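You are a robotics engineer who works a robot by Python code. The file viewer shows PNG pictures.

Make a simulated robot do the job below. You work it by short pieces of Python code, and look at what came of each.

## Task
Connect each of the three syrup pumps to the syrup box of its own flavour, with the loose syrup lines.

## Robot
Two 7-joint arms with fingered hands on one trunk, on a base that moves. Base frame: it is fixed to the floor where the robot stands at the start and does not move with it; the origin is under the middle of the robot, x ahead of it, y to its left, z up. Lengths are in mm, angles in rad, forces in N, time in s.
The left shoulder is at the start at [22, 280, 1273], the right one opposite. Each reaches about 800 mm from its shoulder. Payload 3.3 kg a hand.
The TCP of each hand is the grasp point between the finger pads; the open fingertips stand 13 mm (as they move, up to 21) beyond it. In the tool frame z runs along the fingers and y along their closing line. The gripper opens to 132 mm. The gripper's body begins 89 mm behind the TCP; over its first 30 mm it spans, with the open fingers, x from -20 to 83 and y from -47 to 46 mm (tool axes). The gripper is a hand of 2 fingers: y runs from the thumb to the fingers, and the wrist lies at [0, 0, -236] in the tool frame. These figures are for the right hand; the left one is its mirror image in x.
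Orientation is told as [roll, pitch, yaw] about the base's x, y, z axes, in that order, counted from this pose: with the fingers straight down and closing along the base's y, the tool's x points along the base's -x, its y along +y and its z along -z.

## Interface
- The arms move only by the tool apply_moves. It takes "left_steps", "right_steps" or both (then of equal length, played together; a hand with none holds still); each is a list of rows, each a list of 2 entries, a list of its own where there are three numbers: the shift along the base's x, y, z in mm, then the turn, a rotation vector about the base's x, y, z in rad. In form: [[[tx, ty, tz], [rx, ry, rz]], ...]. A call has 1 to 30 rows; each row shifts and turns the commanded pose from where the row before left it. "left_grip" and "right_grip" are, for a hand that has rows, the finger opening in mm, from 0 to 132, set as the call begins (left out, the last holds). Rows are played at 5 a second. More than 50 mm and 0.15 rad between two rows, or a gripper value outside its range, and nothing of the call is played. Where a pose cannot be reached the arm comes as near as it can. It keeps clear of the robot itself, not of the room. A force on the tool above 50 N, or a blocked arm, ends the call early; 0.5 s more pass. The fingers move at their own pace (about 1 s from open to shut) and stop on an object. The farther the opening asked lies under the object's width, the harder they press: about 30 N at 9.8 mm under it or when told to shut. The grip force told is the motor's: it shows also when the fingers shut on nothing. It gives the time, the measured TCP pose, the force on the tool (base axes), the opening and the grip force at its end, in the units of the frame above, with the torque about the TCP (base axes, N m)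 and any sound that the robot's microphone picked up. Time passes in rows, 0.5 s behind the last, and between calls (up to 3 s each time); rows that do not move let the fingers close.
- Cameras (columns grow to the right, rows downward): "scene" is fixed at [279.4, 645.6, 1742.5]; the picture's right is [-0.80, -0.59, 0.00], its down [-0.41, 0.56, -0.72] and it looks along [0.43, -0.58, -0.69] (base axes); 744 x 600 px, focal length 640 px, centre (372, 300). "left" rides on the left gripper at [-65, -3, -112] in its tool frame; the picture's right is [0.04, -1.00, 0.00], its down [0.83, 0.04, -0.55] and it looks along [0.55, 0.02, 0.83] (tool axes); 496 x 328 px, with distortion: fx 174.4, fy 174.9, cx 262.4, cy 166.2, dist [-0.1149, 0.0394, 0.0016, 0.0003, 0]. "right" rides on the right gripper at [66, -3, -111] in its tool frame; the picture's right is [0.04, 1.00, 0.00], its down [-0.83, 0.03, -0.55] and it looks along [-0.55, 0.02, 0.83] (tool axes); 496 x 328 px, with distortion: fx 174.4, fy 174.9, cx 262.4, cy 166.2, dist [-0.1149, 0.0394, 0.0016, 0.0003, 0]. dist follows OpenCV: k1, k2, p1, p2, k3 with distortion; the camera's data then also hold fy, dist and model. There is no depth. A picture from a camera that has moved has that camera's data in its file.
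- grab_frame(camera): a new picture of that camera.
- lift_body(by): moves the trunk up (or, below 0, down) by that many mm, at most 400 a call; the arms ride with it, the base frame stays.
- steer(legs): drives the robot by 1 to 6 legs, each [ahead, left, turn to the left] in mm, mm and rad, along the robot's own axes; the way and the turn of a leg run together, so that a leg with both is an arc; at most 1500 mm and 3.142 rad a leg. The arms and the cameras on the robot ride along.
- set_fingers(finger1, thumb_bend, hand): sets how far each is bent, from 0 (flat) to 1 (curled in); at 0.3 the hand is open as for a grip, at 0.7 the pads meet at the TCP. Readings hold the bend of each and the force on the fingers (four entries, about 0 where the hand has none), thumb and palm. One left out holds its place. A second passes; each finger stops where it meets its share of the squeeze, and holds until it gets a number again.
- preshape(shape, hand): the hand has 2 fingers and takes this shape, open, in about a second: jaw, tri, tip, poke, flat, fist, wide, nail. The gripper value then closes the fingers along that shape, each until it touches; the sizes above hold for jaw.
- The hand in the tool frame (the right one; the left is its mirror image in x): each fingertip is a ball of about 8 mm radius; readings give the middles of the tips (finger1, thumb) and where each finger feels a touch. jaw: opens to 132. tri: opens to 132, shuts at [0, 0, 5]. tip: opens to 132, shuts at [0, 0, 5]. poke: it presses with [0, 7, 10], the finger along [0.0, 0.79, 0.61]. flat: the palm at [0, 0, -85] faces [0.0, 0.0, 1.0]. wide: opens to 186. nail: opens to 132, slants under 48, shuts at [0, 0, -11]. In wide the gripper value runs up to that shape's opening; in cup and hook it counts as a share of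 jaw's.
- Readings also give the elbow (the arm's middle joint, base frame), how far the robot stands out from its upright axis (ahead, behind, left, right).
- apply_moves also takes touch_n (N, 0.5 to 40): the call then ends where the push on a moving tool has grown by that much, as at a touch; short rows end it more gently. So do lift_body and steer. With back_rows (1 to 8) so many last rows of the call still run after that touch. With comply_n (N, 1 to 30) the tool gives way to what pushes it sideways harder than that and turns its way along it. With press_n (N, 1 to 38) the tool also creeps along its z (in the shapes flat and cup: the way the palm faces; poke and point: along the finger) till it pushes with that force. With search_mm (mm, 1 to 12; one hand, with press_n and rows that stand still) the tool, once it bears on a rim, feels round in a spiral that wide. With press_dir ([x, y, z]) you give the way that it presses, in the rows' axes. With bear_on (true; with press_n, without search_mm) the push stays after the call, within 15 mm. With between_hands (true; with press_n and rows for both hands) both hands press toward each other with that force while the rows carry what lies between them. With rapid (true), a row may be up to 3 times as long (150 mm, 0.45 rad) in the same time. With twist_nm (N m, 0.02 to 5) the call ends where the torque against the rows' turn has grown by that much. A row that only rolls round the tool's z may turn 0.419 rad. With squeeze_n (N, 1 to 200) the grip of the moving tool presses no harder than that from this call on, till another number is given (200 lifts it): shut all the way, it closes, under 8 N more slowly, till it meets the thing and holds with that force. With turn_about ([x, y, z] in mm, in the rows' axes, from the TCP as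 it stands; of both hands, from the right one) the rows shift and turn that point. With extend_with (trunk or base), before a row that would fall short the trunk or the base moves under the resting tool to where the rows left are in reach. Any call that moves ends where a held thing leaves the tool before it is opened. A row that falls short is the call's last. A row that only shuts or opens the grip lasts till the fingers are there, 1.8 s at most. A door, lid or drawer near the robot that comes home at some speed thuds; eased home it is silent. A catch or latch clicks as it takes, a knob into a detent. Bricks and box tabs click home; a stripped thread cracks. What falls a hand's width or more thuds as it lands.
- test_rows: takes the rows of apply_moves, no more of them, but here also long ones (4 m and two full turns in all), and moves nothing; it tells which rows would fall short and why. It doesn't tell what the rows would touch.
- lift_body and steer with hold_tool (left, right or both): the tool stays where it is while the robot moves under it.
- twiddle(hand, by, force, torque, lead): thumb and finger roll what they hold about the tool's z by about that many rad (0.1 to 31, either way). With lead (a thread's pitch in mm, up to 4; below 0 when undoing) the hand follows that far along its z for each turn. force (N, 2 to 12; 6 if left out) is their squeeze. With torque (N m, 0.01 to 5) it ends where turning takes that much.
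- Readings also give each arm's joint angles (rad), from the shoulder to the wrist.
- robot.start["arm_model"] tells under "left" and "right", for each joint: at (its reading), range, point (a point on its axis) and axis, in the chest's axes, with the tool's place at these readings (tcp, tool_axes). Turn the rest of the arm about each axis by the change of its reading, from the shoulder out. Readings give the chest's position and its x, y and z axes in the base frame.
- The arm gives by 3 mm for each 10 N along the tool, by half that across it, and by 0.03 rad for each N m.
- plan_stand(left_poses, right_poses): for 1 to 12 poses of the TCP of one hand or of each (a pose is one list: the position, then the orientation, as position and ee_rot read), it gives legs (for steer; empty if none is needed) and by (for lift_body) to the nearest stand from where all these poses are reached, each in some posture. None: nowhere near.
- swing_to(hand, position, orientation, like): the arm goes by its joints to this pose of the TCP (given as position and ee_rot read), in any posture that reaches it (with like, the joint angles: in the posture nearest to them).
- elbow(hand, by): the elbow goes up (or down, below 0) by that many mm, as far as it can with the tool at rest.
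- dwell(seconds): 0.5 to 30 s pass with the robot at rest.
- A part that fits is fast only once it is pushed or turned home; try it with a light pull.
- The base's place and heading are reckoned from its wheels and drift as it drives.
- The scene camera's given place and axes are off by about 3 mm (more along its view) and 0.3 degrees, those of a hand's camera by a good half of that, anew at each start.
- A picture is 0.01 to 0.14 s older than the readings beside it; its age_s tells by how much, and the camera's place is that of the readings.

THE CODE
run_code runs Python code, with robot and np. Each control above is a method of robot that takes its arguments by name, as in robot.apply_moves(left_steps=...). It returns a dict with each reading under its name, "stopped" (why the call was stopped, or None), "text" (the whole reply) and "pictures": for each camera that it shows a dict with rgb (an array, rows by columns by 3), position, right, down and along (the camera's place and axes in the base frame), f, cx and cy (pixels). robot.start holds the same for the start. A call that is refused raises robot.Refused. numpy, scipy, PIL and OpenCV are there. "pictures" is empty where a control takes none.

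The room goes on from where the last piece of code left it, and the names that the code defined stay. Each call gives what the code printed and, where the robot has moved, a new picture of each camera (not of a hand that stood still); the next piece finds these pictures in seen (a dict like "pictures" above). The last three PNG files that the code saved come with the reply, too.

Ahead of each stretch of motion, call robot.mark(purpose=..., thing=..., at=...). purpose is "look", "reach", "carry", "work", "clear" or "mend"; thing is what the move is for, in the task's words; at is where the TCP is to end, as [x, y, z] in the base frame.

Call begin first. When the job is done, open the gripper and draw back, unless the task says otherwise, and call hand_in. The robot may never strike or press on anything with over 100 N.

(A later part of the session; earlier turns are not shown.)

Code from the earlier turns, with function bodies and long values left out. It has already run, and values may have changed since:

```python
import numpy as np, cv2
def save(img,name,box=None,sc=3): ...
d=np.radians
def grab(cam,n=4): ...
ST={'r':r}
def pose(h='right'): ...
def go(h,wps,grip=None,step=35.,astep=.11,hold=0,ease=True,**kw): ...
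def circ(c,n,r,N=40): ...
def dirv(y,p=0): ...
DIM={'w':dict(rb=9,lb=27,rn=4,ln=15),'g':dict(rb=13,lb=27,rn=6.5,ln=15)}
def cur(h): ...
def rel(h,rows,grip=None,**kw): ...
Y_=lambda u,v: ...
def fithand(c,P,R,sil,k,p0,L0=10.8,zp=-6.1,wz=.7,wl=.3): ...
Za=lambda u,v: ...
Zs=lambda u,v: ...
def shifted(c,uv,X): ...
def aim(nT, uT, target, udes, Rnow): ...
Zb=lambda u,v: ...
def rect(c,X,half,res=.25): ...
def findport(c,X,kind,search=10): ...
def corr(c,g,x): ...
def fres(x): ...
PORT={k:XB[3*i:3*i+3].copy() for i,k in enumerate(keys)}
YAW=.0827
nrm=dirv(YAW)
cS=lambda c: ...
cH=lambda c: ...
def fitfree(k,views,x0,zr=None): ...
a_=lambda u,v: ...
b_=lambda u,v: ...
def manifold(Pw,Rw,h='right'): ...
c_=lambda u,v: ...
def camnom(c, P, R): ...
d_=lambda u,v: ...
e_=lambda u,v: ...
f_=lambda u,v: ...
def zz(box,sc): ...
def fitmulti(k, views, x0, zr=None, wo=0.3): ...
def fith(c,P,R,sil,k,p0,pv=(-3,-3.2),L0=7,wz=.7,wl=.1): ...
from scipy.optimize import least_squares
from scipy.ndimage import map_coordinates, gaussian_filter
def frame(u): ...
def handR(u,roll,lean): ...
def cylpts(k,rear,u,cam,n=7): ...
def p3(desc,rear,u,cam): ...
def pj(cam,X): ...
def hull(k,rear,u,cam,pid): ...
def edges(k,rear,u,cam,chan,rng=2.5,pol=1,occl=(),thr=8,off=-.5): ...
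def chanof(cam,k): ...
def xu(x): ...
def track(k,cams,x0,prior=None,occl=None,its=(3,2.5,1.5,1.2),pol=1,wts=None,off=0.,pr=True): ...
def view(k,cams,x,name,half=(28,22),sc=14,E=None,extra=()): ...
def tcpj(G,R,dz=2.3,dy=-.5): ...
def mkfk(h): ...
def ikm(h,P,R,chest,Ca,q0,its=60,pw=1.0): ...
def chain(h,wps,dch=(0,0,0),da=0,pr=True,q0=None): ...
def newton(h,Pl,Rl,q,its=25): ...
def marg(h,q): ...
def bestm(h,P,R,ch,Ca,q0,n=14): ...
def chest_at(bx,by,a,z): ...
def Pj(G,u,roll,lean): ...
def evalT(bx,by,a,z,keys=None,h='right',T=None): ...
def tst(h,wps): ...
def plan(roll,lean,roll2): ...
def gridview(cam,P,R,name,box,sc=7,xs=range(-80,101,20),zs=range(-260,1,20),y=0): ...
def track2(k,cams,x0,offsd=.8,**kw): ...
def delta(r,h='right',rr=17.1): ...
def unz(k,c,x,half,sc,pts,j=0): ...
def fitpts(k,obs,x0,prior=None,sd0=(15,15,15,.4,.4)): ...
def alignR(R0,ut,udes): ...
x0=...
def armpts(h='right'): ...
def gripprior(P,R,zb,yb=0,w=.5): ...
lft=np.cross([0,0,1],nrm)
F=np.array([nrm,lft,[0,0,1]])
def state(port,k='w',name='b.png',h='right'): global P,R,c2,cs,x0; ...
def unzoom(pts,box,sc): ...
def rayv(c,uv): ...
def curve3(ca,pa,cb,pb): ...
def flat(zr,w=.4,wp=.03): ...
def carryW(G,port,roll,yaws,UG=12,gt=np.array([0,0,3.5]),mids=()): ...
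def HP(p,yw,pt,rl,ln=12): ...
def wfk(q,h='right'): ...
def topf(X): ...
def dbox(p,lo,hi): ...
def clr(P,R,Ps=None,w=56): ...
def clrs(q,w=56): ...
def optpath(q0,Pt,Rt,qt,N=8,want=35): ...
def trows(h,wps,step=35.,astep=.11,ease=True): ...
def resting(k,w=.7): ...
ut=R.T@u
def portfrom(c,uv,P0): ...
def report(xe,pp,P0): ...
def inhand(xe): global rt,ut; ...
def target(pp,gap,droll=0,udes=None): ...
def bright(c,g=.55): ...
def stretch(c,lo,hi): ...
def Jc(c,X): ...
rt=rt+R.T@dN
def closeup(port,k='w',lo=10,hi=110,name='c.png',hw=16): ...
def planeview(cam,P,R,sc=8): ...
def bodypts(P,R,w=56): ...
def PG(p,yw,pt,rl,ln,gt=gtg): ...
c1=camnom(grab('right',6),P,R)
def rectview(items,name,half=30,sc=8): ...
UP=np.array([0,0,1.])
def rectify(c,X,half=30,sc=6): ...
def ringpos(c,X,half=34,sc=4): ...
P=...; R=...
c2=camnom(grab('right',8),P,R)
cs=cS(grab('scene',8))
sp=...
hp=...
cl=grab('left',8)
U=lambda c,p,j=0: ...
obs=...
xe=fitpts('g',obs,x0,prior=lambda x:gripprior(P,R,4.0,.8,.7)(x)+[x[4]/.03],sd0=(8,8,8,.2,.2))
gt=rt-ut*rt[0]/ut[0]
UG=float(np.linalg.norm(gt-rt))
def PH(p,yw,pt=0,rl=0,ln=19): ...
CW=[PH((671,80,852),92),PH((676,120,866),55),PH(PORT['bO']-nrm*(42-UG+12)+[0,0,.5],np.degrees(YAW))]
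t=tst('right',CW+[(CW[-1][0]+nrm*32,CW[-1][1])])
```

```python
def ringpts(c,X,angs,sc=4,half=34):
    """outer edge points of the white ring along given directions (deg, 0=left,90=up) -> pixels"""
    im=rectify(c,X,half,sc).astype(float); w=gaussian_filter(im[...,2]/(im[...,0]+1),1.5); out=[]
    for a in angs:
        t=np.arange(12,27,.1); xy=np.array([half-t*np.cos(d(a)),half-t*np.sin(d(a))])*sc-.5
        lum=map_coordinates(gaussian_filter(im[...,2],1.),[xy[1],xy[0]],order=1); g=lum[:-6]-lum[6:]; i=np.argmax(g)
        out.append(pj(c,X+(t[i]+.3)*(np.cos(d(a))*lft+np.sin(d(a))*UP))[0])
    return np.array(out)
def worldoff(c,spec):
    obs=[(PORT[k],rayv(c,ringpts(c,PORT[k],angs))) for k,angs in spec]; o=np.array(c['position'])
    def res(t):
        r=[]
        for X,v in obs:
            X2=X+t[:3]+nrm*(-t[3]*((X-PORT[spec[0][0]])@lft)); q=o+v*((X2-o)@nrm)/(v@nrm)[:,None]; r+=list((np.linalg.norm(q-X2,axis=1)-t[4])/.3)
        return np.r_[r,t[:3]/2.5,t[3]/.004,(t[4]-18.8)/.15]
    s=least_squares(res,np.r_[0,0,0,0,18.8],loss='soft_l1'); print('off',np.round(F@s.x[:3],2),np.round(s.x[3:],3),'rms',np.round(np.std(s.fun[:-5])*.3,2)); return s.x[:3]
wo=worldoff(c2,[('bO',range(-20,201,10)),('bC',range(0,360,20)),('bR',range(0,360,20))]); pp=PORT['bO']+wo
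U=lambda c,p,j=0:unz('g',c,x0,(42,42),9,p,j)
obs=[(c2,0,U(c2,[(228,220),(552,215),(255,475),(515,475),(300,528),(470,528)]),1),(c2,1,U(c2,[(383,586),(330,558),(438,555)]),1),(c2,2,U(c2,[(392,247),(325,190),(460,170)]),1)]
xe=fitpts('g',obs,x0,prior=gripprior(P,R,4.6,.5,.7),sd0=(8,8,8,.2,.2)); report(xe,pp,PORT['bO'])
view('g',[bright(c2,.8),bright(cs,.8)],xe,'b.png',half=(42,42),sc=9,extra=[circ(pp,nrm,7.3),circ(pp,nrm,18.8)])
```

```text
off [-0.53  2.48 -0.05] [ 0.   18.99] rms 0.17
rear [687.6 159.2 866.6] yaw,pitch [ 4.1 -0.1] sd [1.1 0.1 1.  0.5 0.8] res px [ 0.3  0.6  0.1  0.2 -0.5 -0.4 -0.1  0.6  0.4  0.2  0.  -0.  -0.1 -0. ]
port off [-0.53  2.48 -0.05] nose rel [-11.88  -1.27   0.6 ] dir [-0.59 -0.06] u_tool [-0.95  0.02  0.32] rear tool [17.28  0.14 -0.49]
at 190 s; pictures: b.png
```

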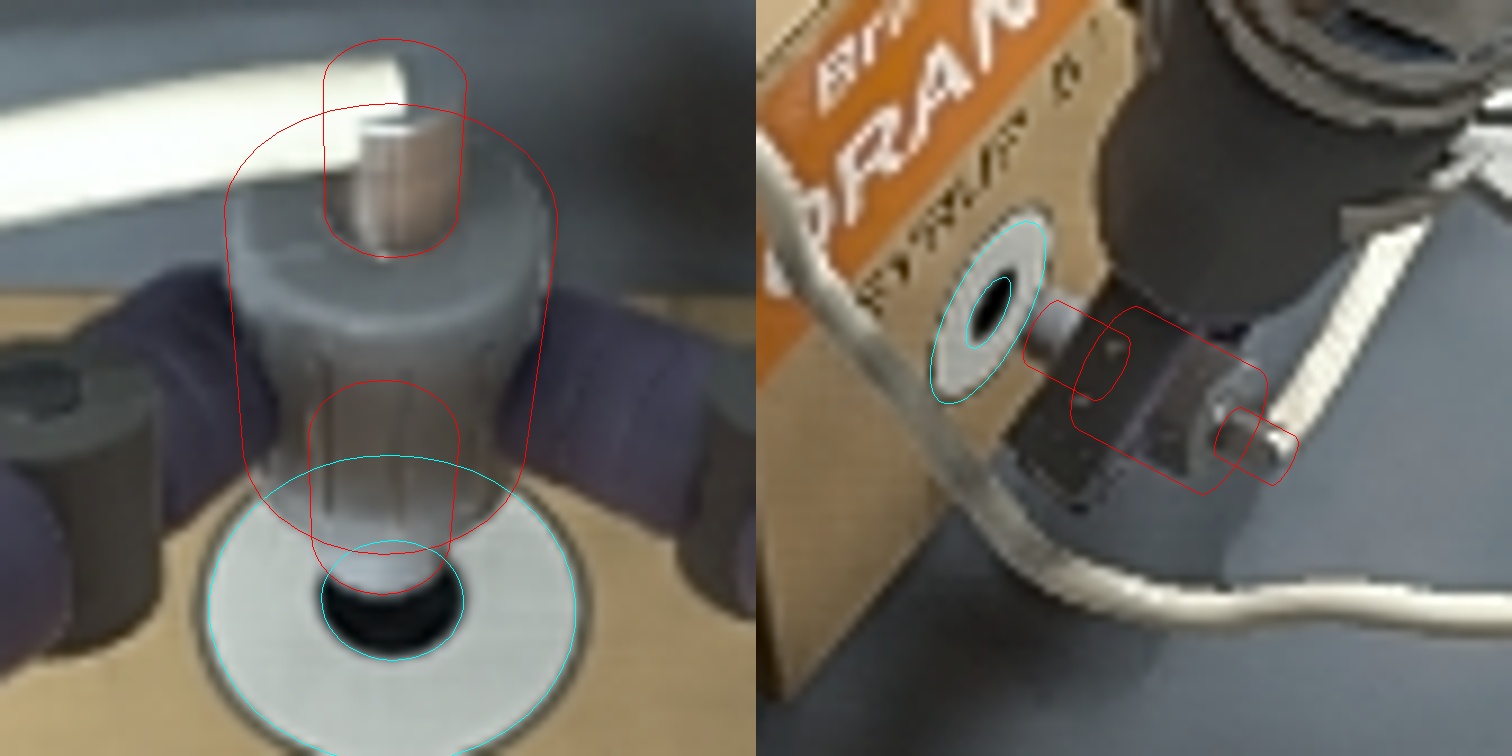

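```python
inhand(xe); rear,u=xu(xe); relN=rear+42*u-pp; lat=-(relN-nrm*(relN@nrm))
robot.mark(purpose='work',thing='grey plug into the orange box',at=(P+27*nrm).tolist())
r=rel('right',[((lat+nrm*3).tolist(),[0,0,0])]+[((nrm*3.).tolist(),[0,0,0])]*7,touch_n=3)
state(pp,'g')
```

```text
t 192.1 stopped: stopped in row 7 (right hand): the force on the tool changed by as much as was asked; the commanded pose now lies on the row's line, as far along as the tool got
  position [718.3, 160.2, 871.5];  ee_rot [-0.004, -0.33, 0.054];  contact_force [-0.5, -0.1, 0.7];  wrist_torque [0.0, -0.02, 0.02];  width 14.6;  gripper_force 14.8;  fingertips [[0.2, 15.3, 4.2], [0.3, -13.3, 3.8]];  touch [[0.0, 12.8, 4.3], [-0.3, -9.6, 4.8]];  finger forces [12.4, 0.1, 0.0, 0.0, 12.7, 0.0];  bend [0.66, 0.67];  joint angles [-0.557, 1.834, -0.876, 1.819, -0.105, -0.354, 1.539];
nose rel [ 2.3 -2.1  0.5] force [-0.5 -0.1  0.7] delta (array([0.7, 4.5]), array([-1.4, -2.7]))
at 192 s; pictures: scene, right, b.png
```

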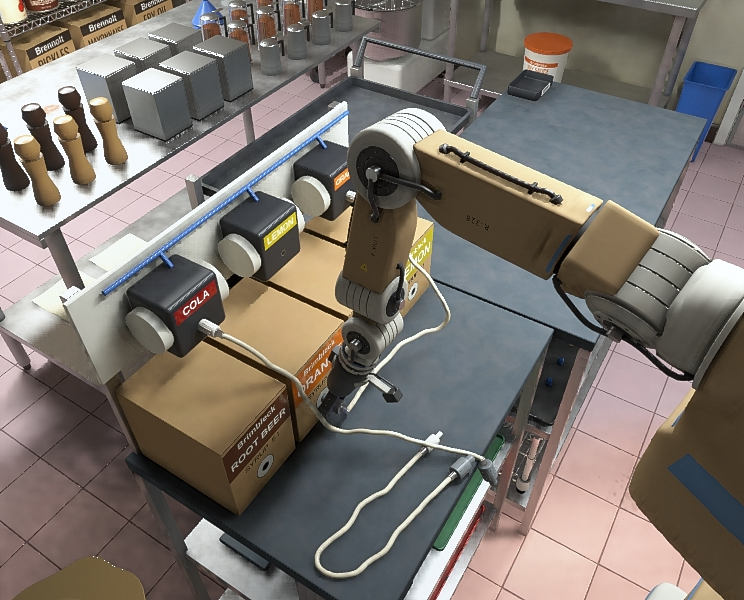

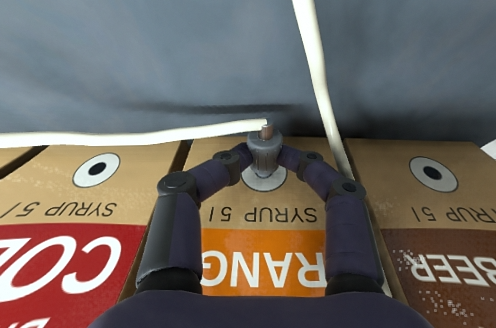

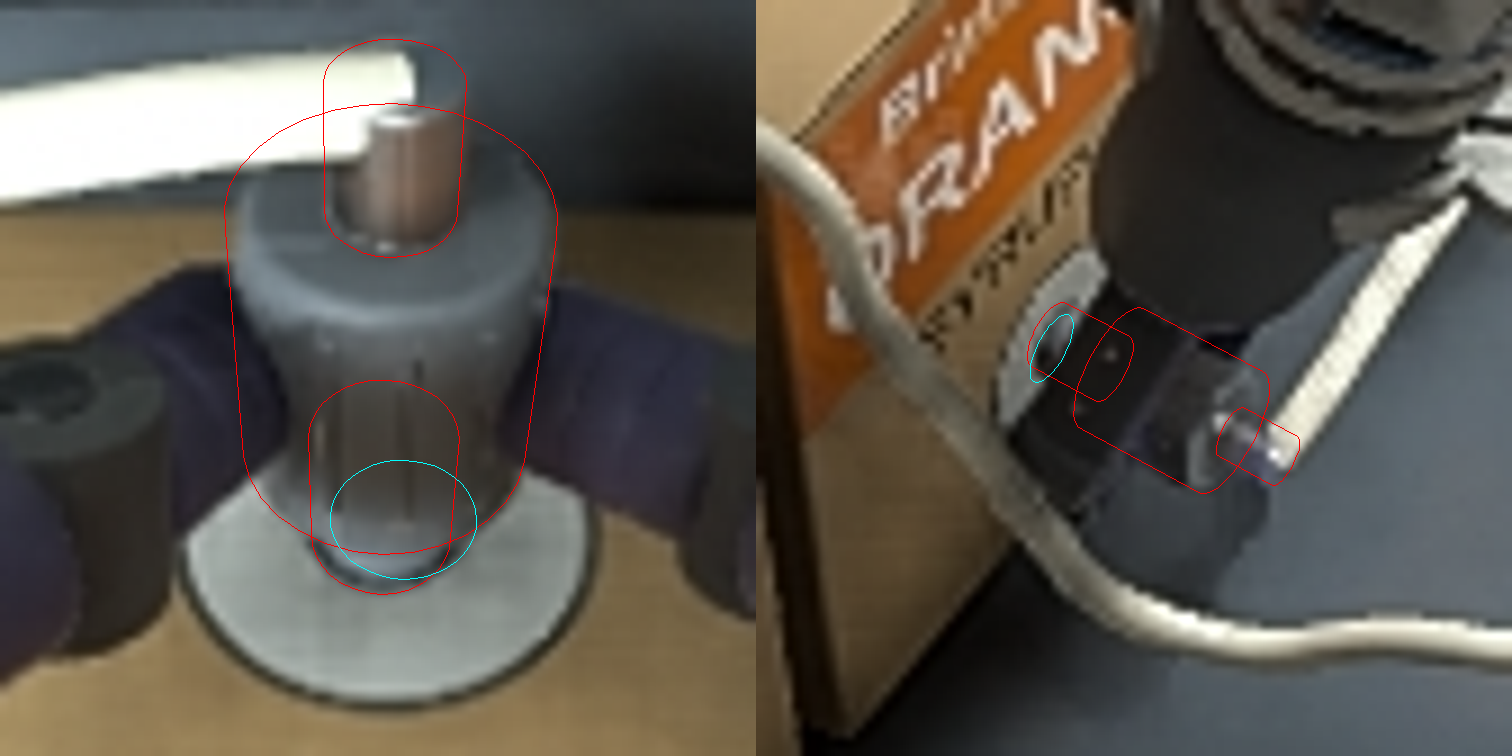

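```python
r=rel('right',[((nrm*1.5+[0,0,.6]).tolist(),[0,0,0])]+[((nrm*2.6).tolist(),[0,0,0])]*6,touch_n=8)
state(pp,'g')
```

```text
t 193.8 stopped: stopped in row 6 (right hand): the force on the tool changed by as much as was asked; the commanded pose now lies on the row's line, as far along as the tool got
  position [724.0, 161.5, 871.4];  ee_rot [-0.004, -0.32, 0.057];  contact_force [-1.1, -1.7, 2.2];  wrist_torque [0.06, -0.04, 0.04];  width 13.9;  gripper_force 23.4;  fingertips [[0.2, 15.3, 4.2], [-0.4, -12.2, 3.9]];  touch [[-0.4, 14.0, 6.6], [0.2, -9.8, 3.6]];  finger forces [21.8, 0.0, 0.0, 0.1, 22.5, 0.0];  bend [0.66, 0.67];  joint angles [-0.553, 1.833, -0.876, 1.789, -0.108, -0.318, 1.532];
nose rel [ 8.  -1.2  0.1] force [-1.2 -1.6  2.2] delta (array([15.1, -2.1]), array([-3.8,  4.2]))
at 194 s; pictures: scene, right, b.png
```

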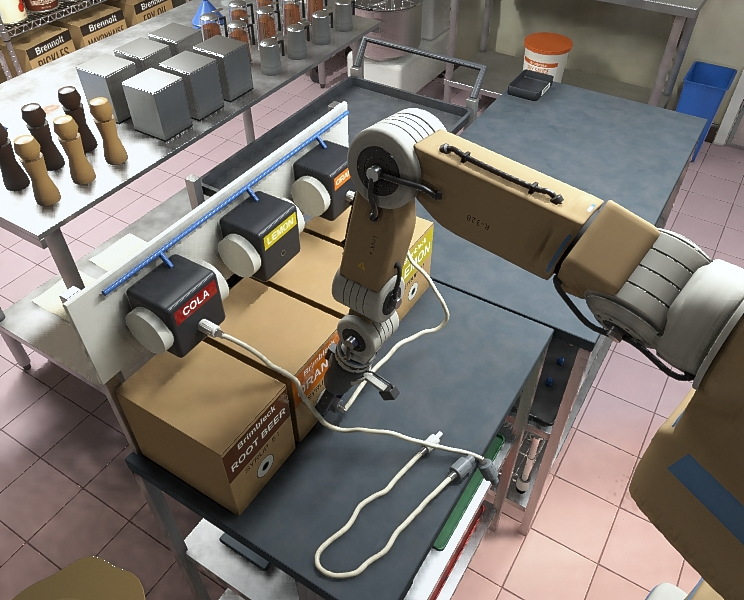

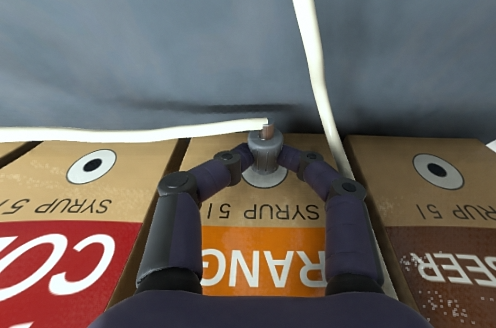

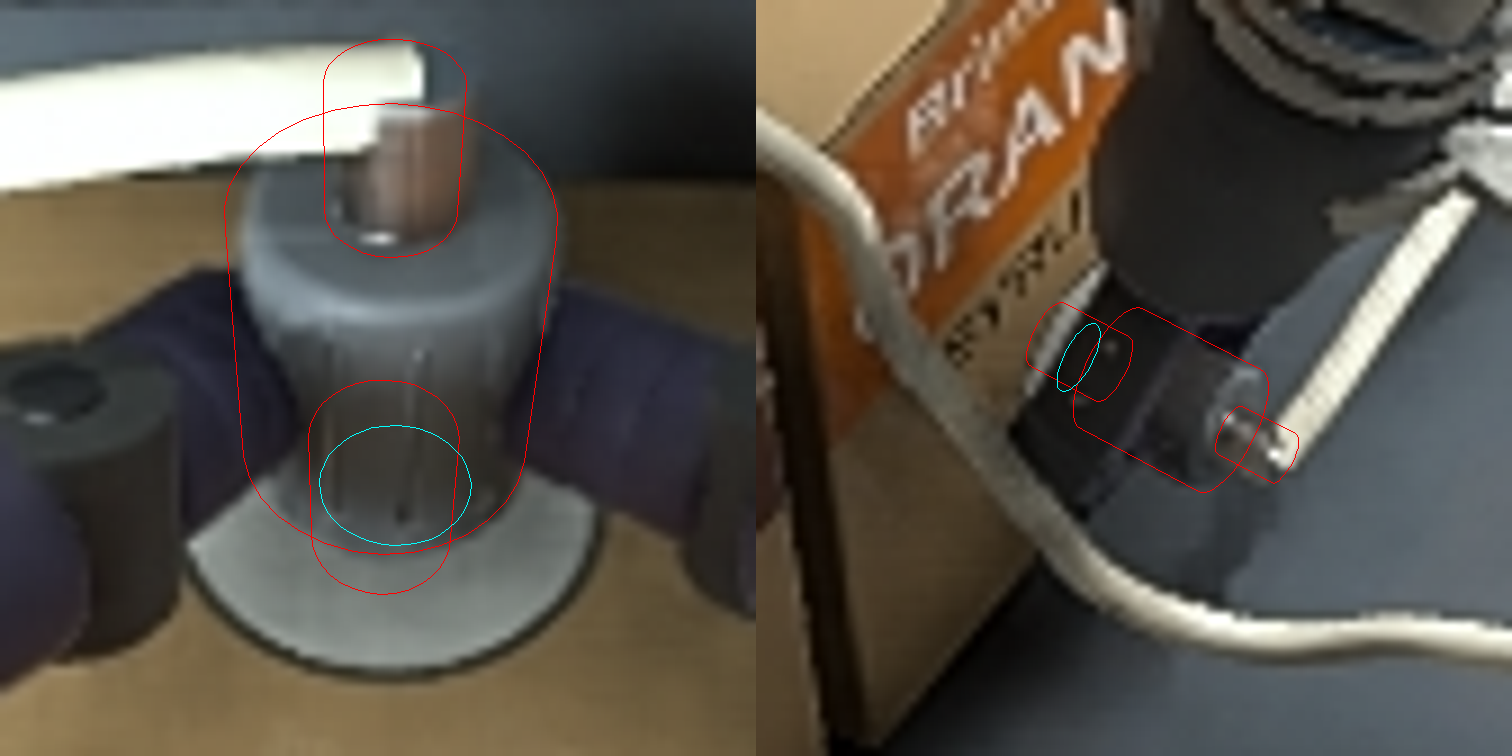

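```python
r=rel('right',[((nrm*2.7).tolist(),[0,0,0])]*6,touch_n=20)
state(pp,'g')
```

```text
t 195.4 stopped: None
  position [730.5, 160.1, 872.8];  ee_rot [-0.004, -0.313, 0.06];  contact_force [-15.6, -2.4, 2.3];  wrist_torque [0.02, 0.1, 0.09];  width 14.8;  gripper_force 24.5;  fingertips [[-0.3, 15.5, 5.0], [-0.4, -12.2, 3.9]];  touch [[-1.0, 13.4, 6.1], [-0.2, -10.5, 3.9]];  finger forces [24.1, 0.1, 0.0, 0.1, 24.6, 0.0];  bend [0.66, 0.67];  joint angles [-0.55, 1.824, -0.873, 1.744, -0.113, -0.271, 1.52];
  > heard: snap
nose rel [14.4 -3.1  1.3] force [-15.7  -1.1   2.3] delta (array([7.8, 0. ]), array([-5. ,  2.1]))
at 195 s; pictures: scene, right, b.png
```

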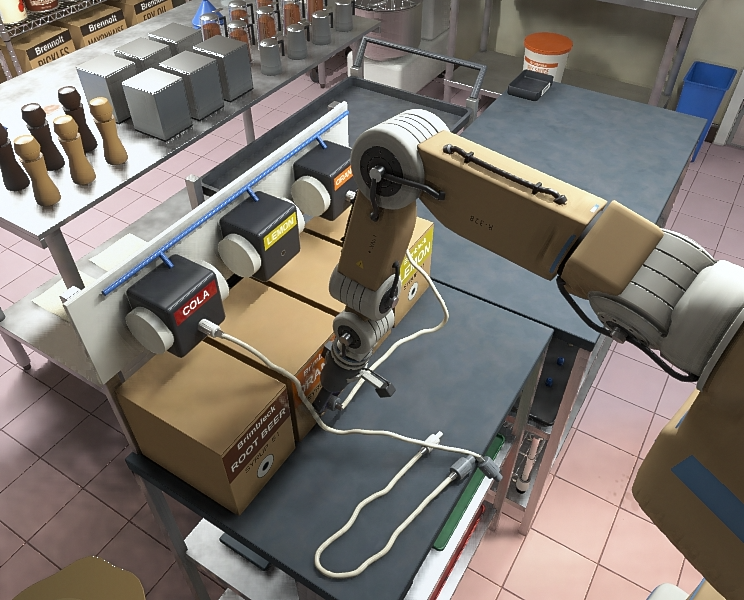

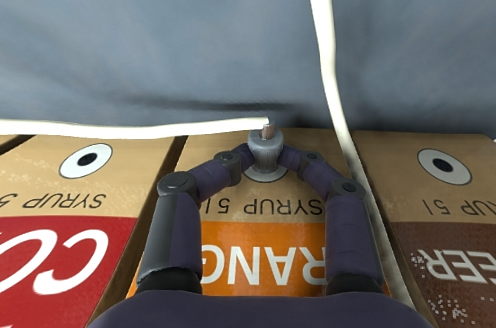

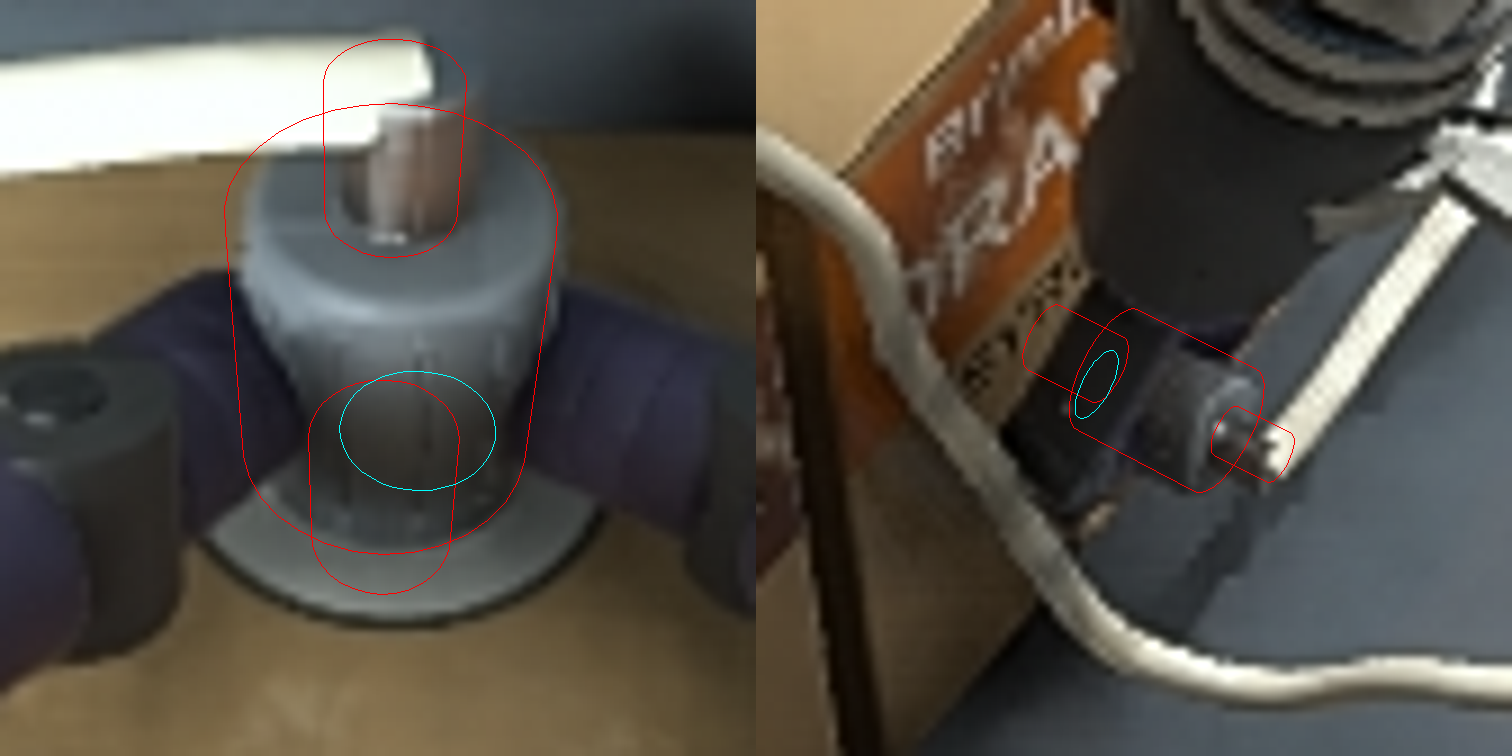

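```python
r=rel('right',[((-nrm*3.7).tolist(),[0,0,0])]*3); fn=np.array(r['right_contact_force'])@nrm; print('pull',fn)
if fn<2.5:
    r=rel('right',[((-nrm*2).tolist(),[0,0,0])]); print('pull',np.array(r['right_contact_force'])@nrm)
P,R=pose(); Pc=P-60*R[:,2]-8*nrm-6*lft
robot.mark(purpose='clear',thing='grey plug of the orange line',at=Pc.tolist())
r=rel('right',[([0,0,0],[0,0,0])]+[(((Pc-P)*f).tolist(),[0,0,0]) for f in(.15,.35,.5)],grip=38)
P,R=pose(); cr=camnom(grab('right',6),P,R); cs=cS(grab('scene',8)); cl=grab('left',8)
save(cs['rgb'],'s.png',(290,190,520,500),5); save(cl['rgb'],'l.png',(376,80,496,240),8); save(cr['rgb'],'r.png',None,3)
```

```text
t 196.4 stopped: None
  position [729.3, 160.9, 872.0];  ee_rot [-0.004, -0.326, 0.062];  contact_force [-0.1, -0.7, 3.2];  wrist_torque [0.03, -0.02, 0.03];  width 14.8;  gripper_force 23.9;  fingertips [[-0.3, 15.5, 5.0], [-0.4, -12.2, 3.9]];  touch [[-1.7, 14.3, 6.4], [-0.1, -10.3, 3.8]];  finger forces [23.1, 0.1, 0.0, 0.1, 24.4, 0.0];  bend [0.66, 0.67];  joint angles [-0.548, 1.831, -0.88, 1.775, -0.108, -0.314, 1.525];
pull -0.15748226516721534
t 196.8 stopped: None
  position [729.1, 160.9, 872.1];  ee_rot [-0.004, -0.329, 0.059];  contact_force [3.3, -1.7, 1.2];  wrist_torque [0.0, 0.04, 0.04];  width 14.8;  gripper_force 23.8;  fingertips [[-0.3, 15.5, 5.0], [-0.4, -12.2, 3.9]];  touch [[-0.9, 14.4, 5.4], [-0.6, -9.9, 4.1]];  finger forces [22.9, 0.0, 0.0, 0.1, 23.3, 0.0];  bend [0.66, 0.67];  joint angles [-0.546, 1.833, -0.885, 1.782, -0.105, -0.321, 1.527];
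pull 3.1482918028890556
t 198.9 stopped: None
  position [699.5, 153.4, 929.2];  ee_rot [-0.004, -0.33, 0.058];  contact_force [-0.1, 0.2, 0.2];  wrist_torque [0.03, 0.01, 0.02];  width 37.8;  gripper_force 0.0;  fingertips [[-0.6, 27.4, 4.9], [0.2, -28.5, 5.1]];  finger forces [0.0, 0.0, 0.0, 0.0, 0.0, 0.0];  bend [0.58, 0.59];  joint angles [-0.478, 2.058, -1.079, 2.039, 0.03, -0.372, 1.59];
at 199 s; pictures: scene, right, s.png, l.png, r.png
```

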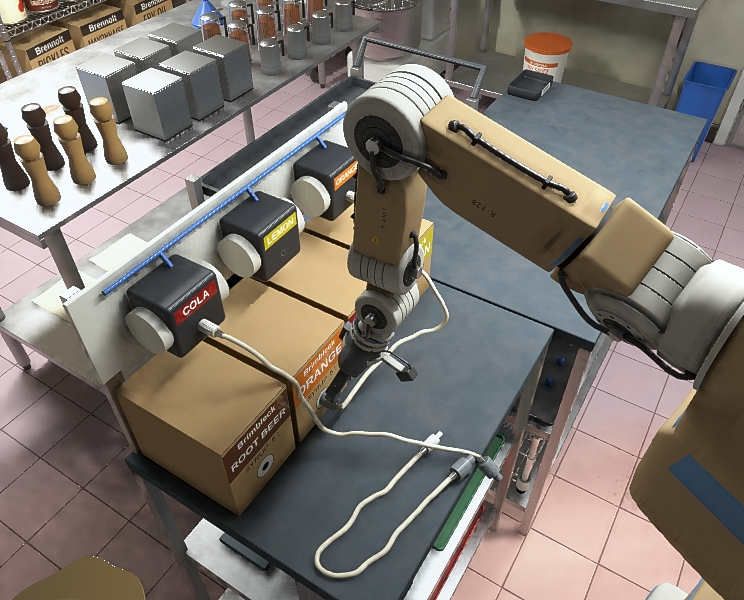

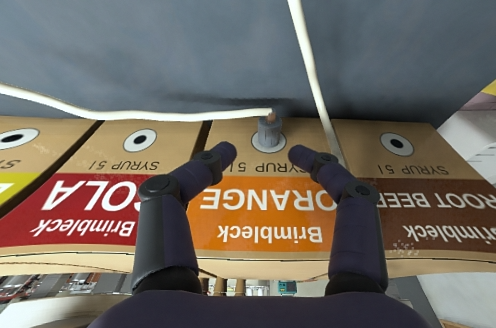

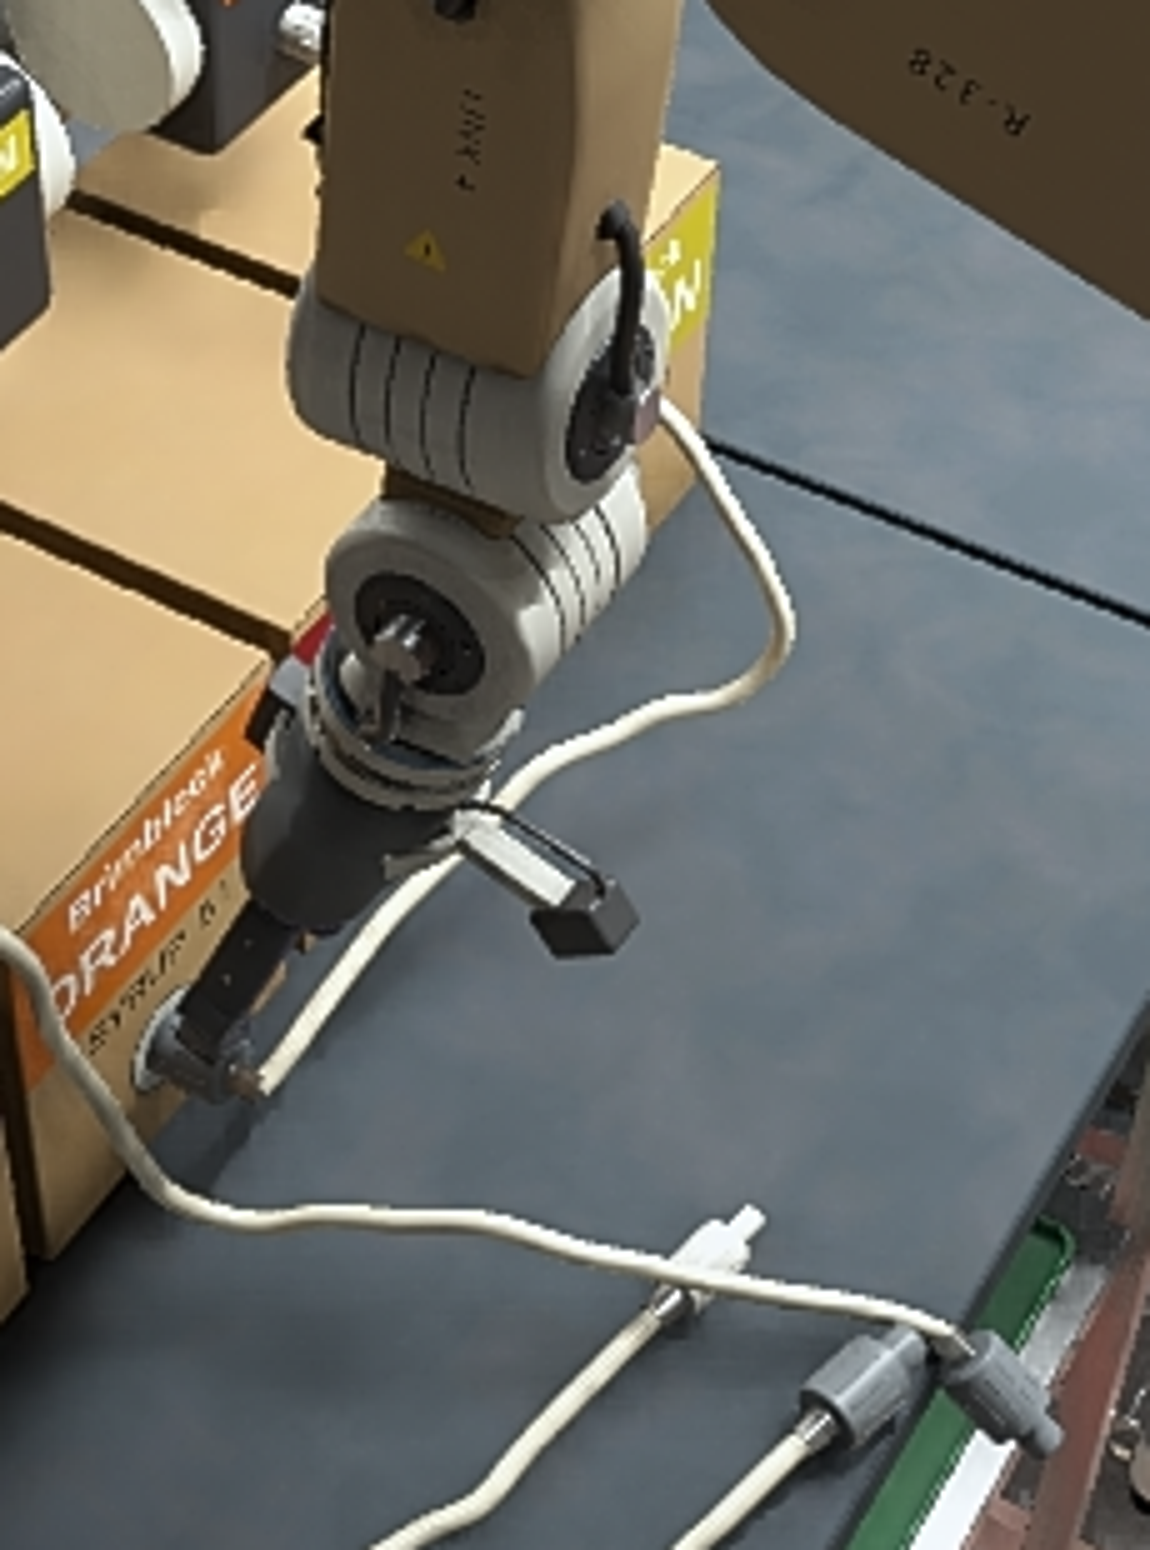

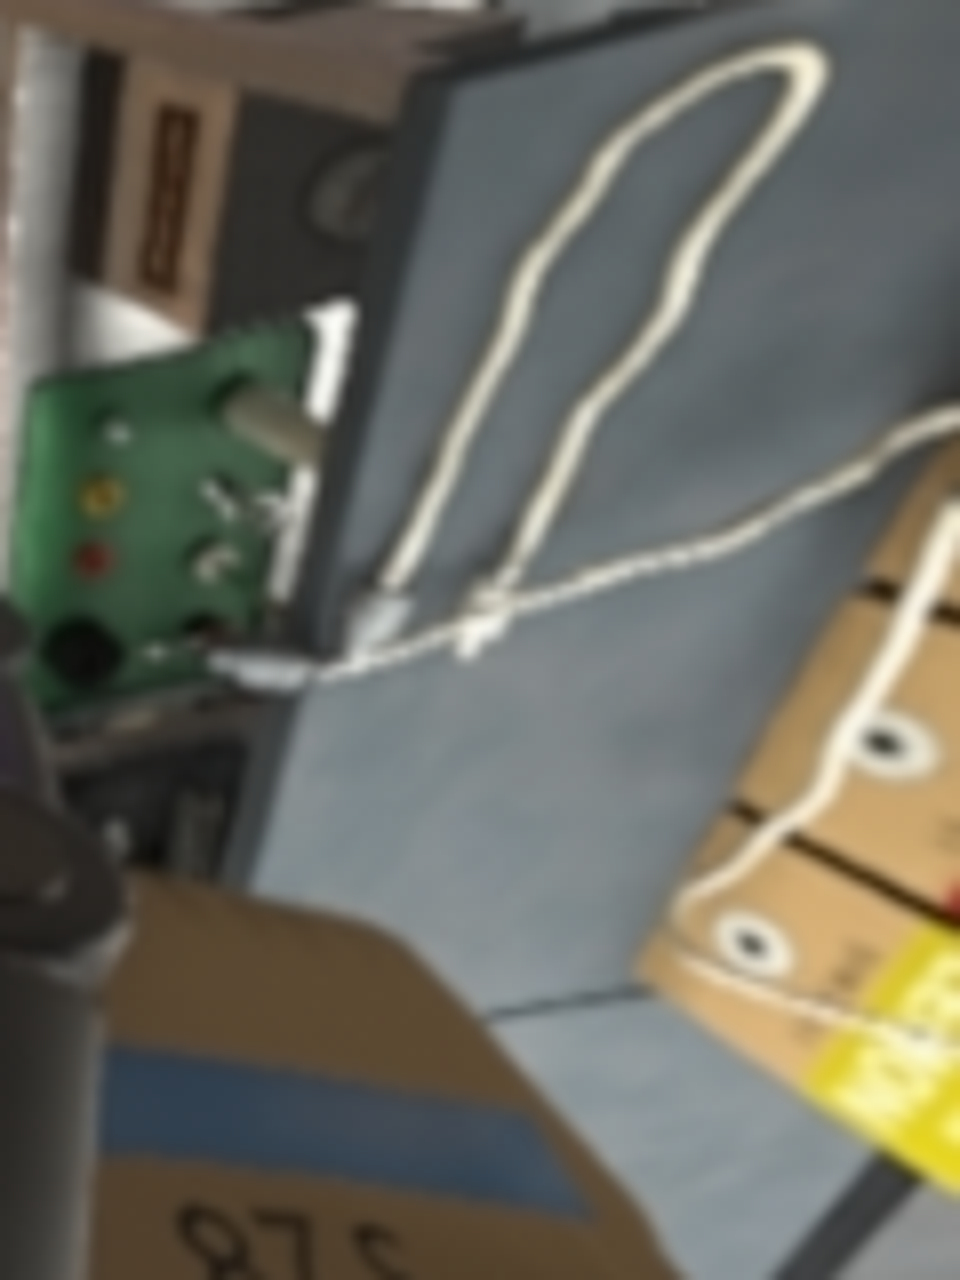

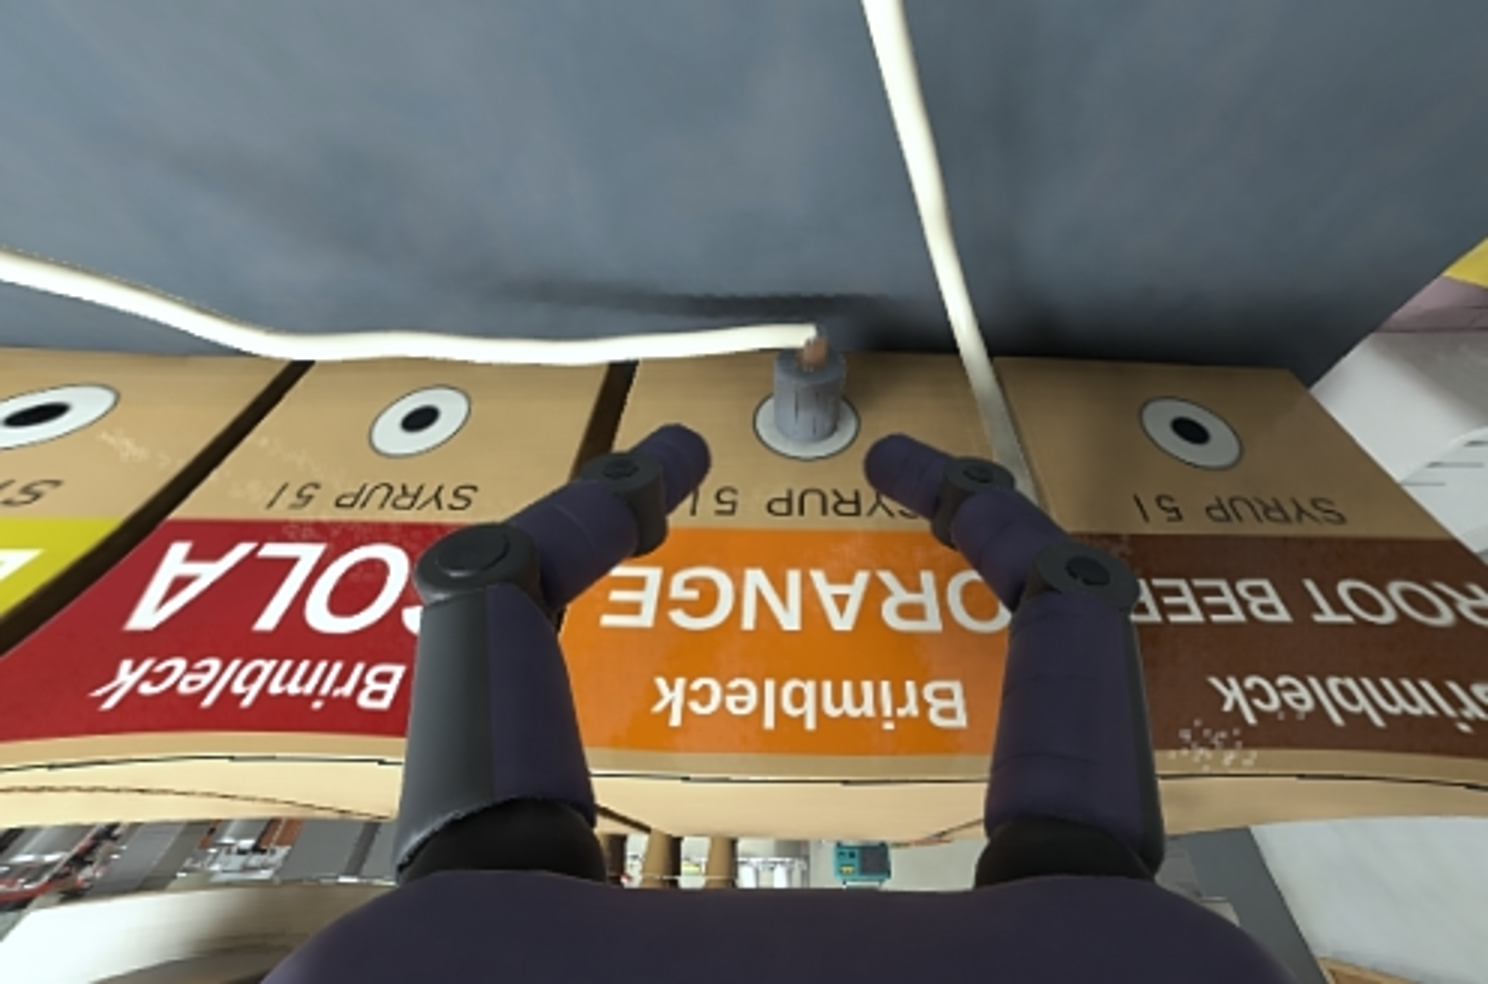

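```python
bs=(290,190); bl=(376,80)
sp=unzoom([(270,1085),(320,1000),(385,915),(450,855),(520,785),(600,738),(680,705),(745,690),(785,640),(765,565),(700,450),(665,405)],bs,5)
lp=unzoom([(955,510),(915,615),(860,715),(825,795),(770,840),(730,880),(685,905),(672,935),(690,960),(780,1000),(900,1030),(958,1045)],bl,8)
HO=curve3(cs,sp,cl,lp); print(np.c_[np.round(topf(HO[:,:3])),HO[:,3]])
H=curve3(cs,sp[:8],cr,unzoom([(810,338),(700,342),(580,352),(430,343),(290,348),(180,315),(0,265)],(0,0),3)); print(np.c_[np.round(topf(H[:,:3])),H[:,3]])
xg3=np.r_[470,68,812,d(185),d(-30)]
view('g',[bright(cs,.8),bright(cl,.8)],xg3,'b.png',half=(24,24),sc=16)
```

```text
[[ -38.  151.   -4.    0.]
 [ -35.  114.   -1.    1.]
 [ -36.   73.    4.    0.]
 [ -44.   44.   12.    0.]
 [ -53.   11.   23.    0.]
 [ -68.  -21.   27.    0.]
 [ -87.  -45.   34.    0.]
 [-103.  -62.   35.    0.]
 [-110.  -80.   49.    0.]
 [ -95.  -89.   72.    0.]
 [ -69.  -81.  121.    2.]
 [ -38. -114.  104.    4.]]
[[ -43.  156.    6.    1.]
 [ -35.  116.    1.    0.]
 [ -37.   76.    7.    0.]
 [ -44.   44.   12.    0.]
 [ -55.   14.   27.    0.]
 [ -70.  -18.   30.    0.]
 [ -80.  -59.   16.   10.]
 [-190.  138.  263.   28.]]
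at 199 s; pictures: b.png
```

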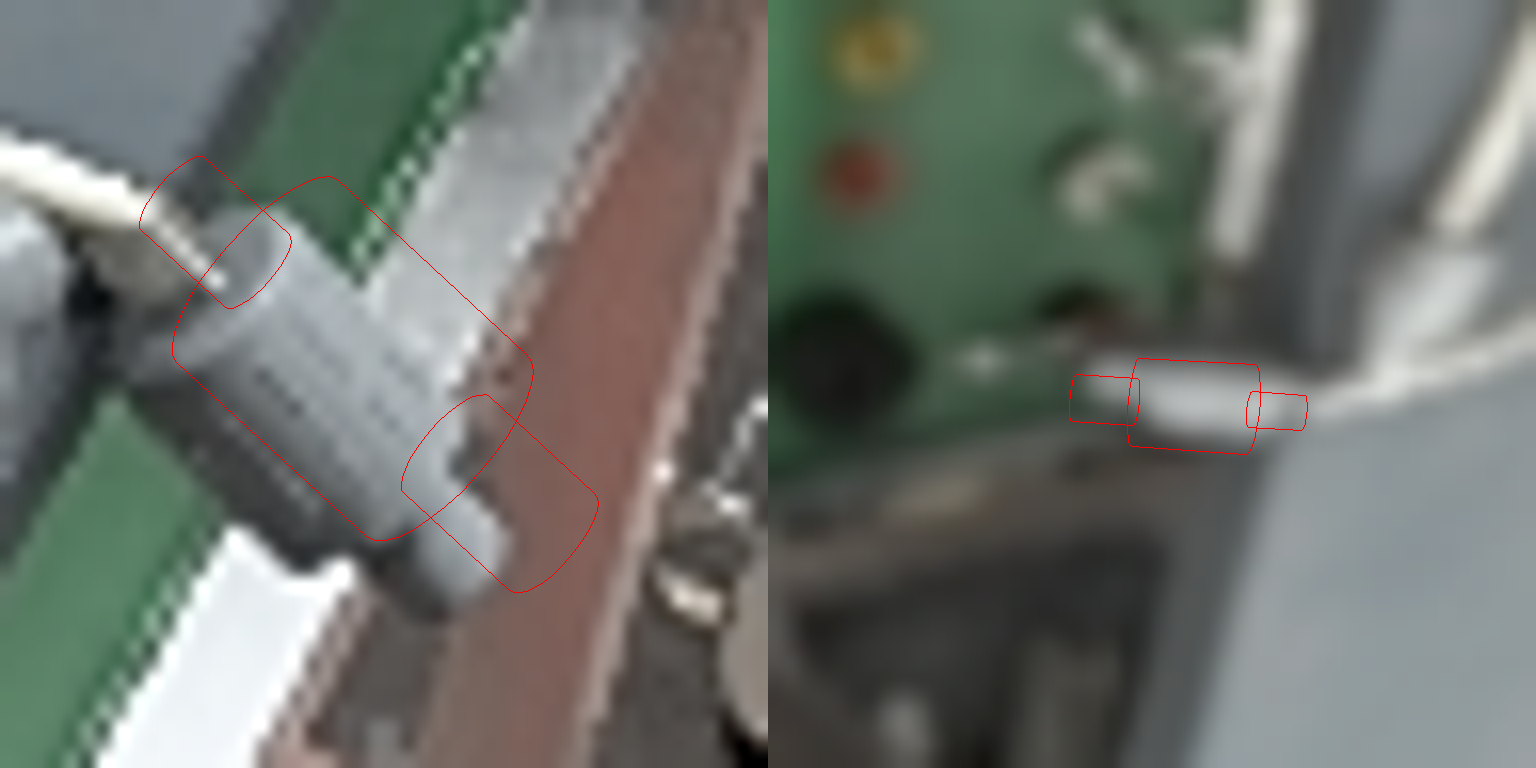

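```python
U=lambda c,p,j=0:unz('g',c,xg3,(24,24),16,p,j)
obs=[(cs,0,U(cs,[(285,215),(370,300),(450,400),(150,410),(220,495),(290,565),(230,212),(118,350)]),1),(cs,1,U(cs,[(505,530),(490,590),(440,620),(385,585),(470,490)]),1),(cs,2,U(cs,[(150,210),(120,265)]),.3),
(cl,0,U(cl,[(1200,360),(1200,440)],1),.4),(cl,1,U(cl,[(1080,380),(1110,358)],1),.4)]
xg=fitpts('g',obs,xg3,sd0=(15,15,15,.4,.4)); view('g',[bright(cs,.8),bright(cl,.8)],xg,'b.png',half=(24,24),sc=16)
rear,u=xu(xg); UG=12; G=rear+UG*u; yw=np.degrees(xg[3]); pt=np.degrees(xg[4])
P1,R1=PG(G,yw,pt,0,19); print(P1,R1[:,2])
ch=np.array(ST['r']['chest position']); Ca=np.array(ST['r']['chest axes'])
def scan(P_,R_,q0,n=30):
    Pl=Ca@(P_-ch); Rl=Ca@R_; q,J,ok=newton('right',Pl,Rl,q0,60); out=[q.copy()]
    for sg in(1,-1):
        qq,JJ=q.copy(),J; v0=None
        for i in range(n):
            v=np.linalg.svd(JJ)[2][-1]; v=v*sg if v0 is None else v*np.sign(v@v0); v0=v
            qq,JJ,ok=newton('right',Pl,Rl,qq+.3*v,8)
            if not ok: break
            out=out+[qq.copy()] if sg>0 else [qq.copy()]+out
    return out
for q in scan(P1,R1,[0,1.3,-1.5,2.2,0,-.6,-1.7],14):
    q2=q.copy(); q2[6]+=2*np.pi; print(np.round(q,2),round(marg('right',q),2),round(marg('right',q2),2),np.round(wfk(q)[2][3]))
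```

```text
rear [471.8  73.3 810.4] yaw,pitch [190.2 -43.7] sd [1.5 3.5 5.5 2.7 2.3] res px [ 0.1  0.1  0.6  0.2 -0.2  0.  -0.4  0.1 -0.  -0.1  0.   0.1 -0.1  0.2  0.1  0.6 -0.3  0.1  0.3]
[461.31  71.42 806.36] [ 0.41  0.07 -0.91]
[ 0.5  -0.11 -3.14  2.04  4.53 -1.05 -4.82] -3.06 -3.06 [ 316.  244. 1061.]
[ 0.49  0.04 -2.99  2.02  4.34 -1.12 -4.83] -2.87 -2.87 [ 354.  236. 1058.]
[ 0.45  0.17 -2.85  1.99  4.13 -1.19 -4.8 ] -2.66 -2.66 [ 385.  221. 1057.]
[ 0.39  0.27 -2.73  1.96  3.91 -1.24 -4.71] -2.44 -2.44 [ 407.  202. 1056.]
[ 0.33  0.34 -2.65  1.93  3.69 -1.28 -4.57] -2.22 -2.22 [ 422.  182. 1056.]
[ 0.28  0.39 -2.61  1.91  3.47 -1.3  -4.39] -2.0 -2.0 [ 433.  165. 1057.]
[ 0.24  0.43 -2.58  1.9   3.25 -1.32 -4.2 ] -1.78 -1.78 [ 442.  152. 1060.]
[ 0.21  0.48 -2.57  1.9   3.04 -1.32 -3.99] -1.57 -1.57 [ 453.  141. 1063.]
[ 0.18  0.53 -2.55  1.91  2.82 -1.3  -3.8 ] -1.36 -1.36 [ 465.  131. 1069.]
[ 0.15  0.59 -2.51  1.93  2.6  -1.28 -3.62] -1.14 -1.14 [ 480.  121. 1077.]
[ 0.11  0.67 -2.43  1.96  2.39 -1.24 -3.48] -0.92 -0.92 [ 496.  107. 1088.]
[ 0.03  0.75 -2.28  1.99  2.19 -1.19 -3.4 ] -0.72 -0.72 [ 510.   89. 1101.]
[-0.08  0.82 -2.1   2.01  2.01 -1.14 -3.36] -0.55 -0.55 [ 520.   66. 1114.]
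[-0.22  0.87 -1.89  2.03  1.87 -1.09 -3.36] -0.4 -0.4 [ 524.   43. 1127.]
[-0.37  0.89 -1.67  2.04  1.74 -1.05 -3.37] -0.37 -0.28 [ 524.   20. 1138.]
[-0.53  0.88 -1.45  2.06  1.63 -1.01 -3.39] -0.39 -0.16 [ 519.   -3. 1148.]
[-0.68  0.85 -1.22  2.07  1.51 -0.97 -3.43] -0.42 -0.05 [ 511.  -27. 1158.]
[-0.82  0.8  -1.    2.08  1.39 -0.93 -3.47] -0.46 0.07 [ 497.  -51. 1168.]
[-0.95  0.71 -0.79  2.09  1.26 -0.89 -3.52] -0.51 0.2 [ 477.  -75. 1177.]
[-1.05  0.6  -0.59  2.1   1.12 -0.84 -3.57] -0.57 0.1 [ 449.  -98. 1185.]
[-1.13  0.46 -0.41  2.11  0.97 -0.81 -3.64] -0.64 0.02 [ 414. -117. 1192.]
[-1.18  0.3  -0.24  2.12  0.8  -0.77 -3.72] -0.71 -0.02 [ 373. -130. 1197.]
[-1.2   0.14 -0.08  2.13  0.64 -0.74 -3.79] -0.79 -0.04 [ 329. -134. 1198.]
[-1.19 -0.04  0.07  2.14  0.47 -0.72 -3.87] -0.87 -0.04 [ 283. -128. 1195.]
[-1.16 -0.2   0.23  2.14  0.3  -0.7  -3.95] -0.95 -0.01 [ 241. -114. 1190.]
[-1.1  -0.36  0.4   2.14  0.13 -0.7  -4.03] -1.03 0.04 [ 203.  -91. 1182.]
[-1.02 -0.5   0.57  2.14 -0.03 -0.69 -4.11] -1.1 -0.1 [ 173.  -63. 1172.]
[-0.91 -0.62  0.77  2.14 -0.18 -0.7  -4.18] -1.17 -0.22 [ 151.  -32. 1162.]
[-0.78 -0.71  0.97  2.14 -0.31 -0.7  -4.24] -1.24 -0.31 [ 136.   -0. 1151.]
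at 199 s; pictures: b.png
```

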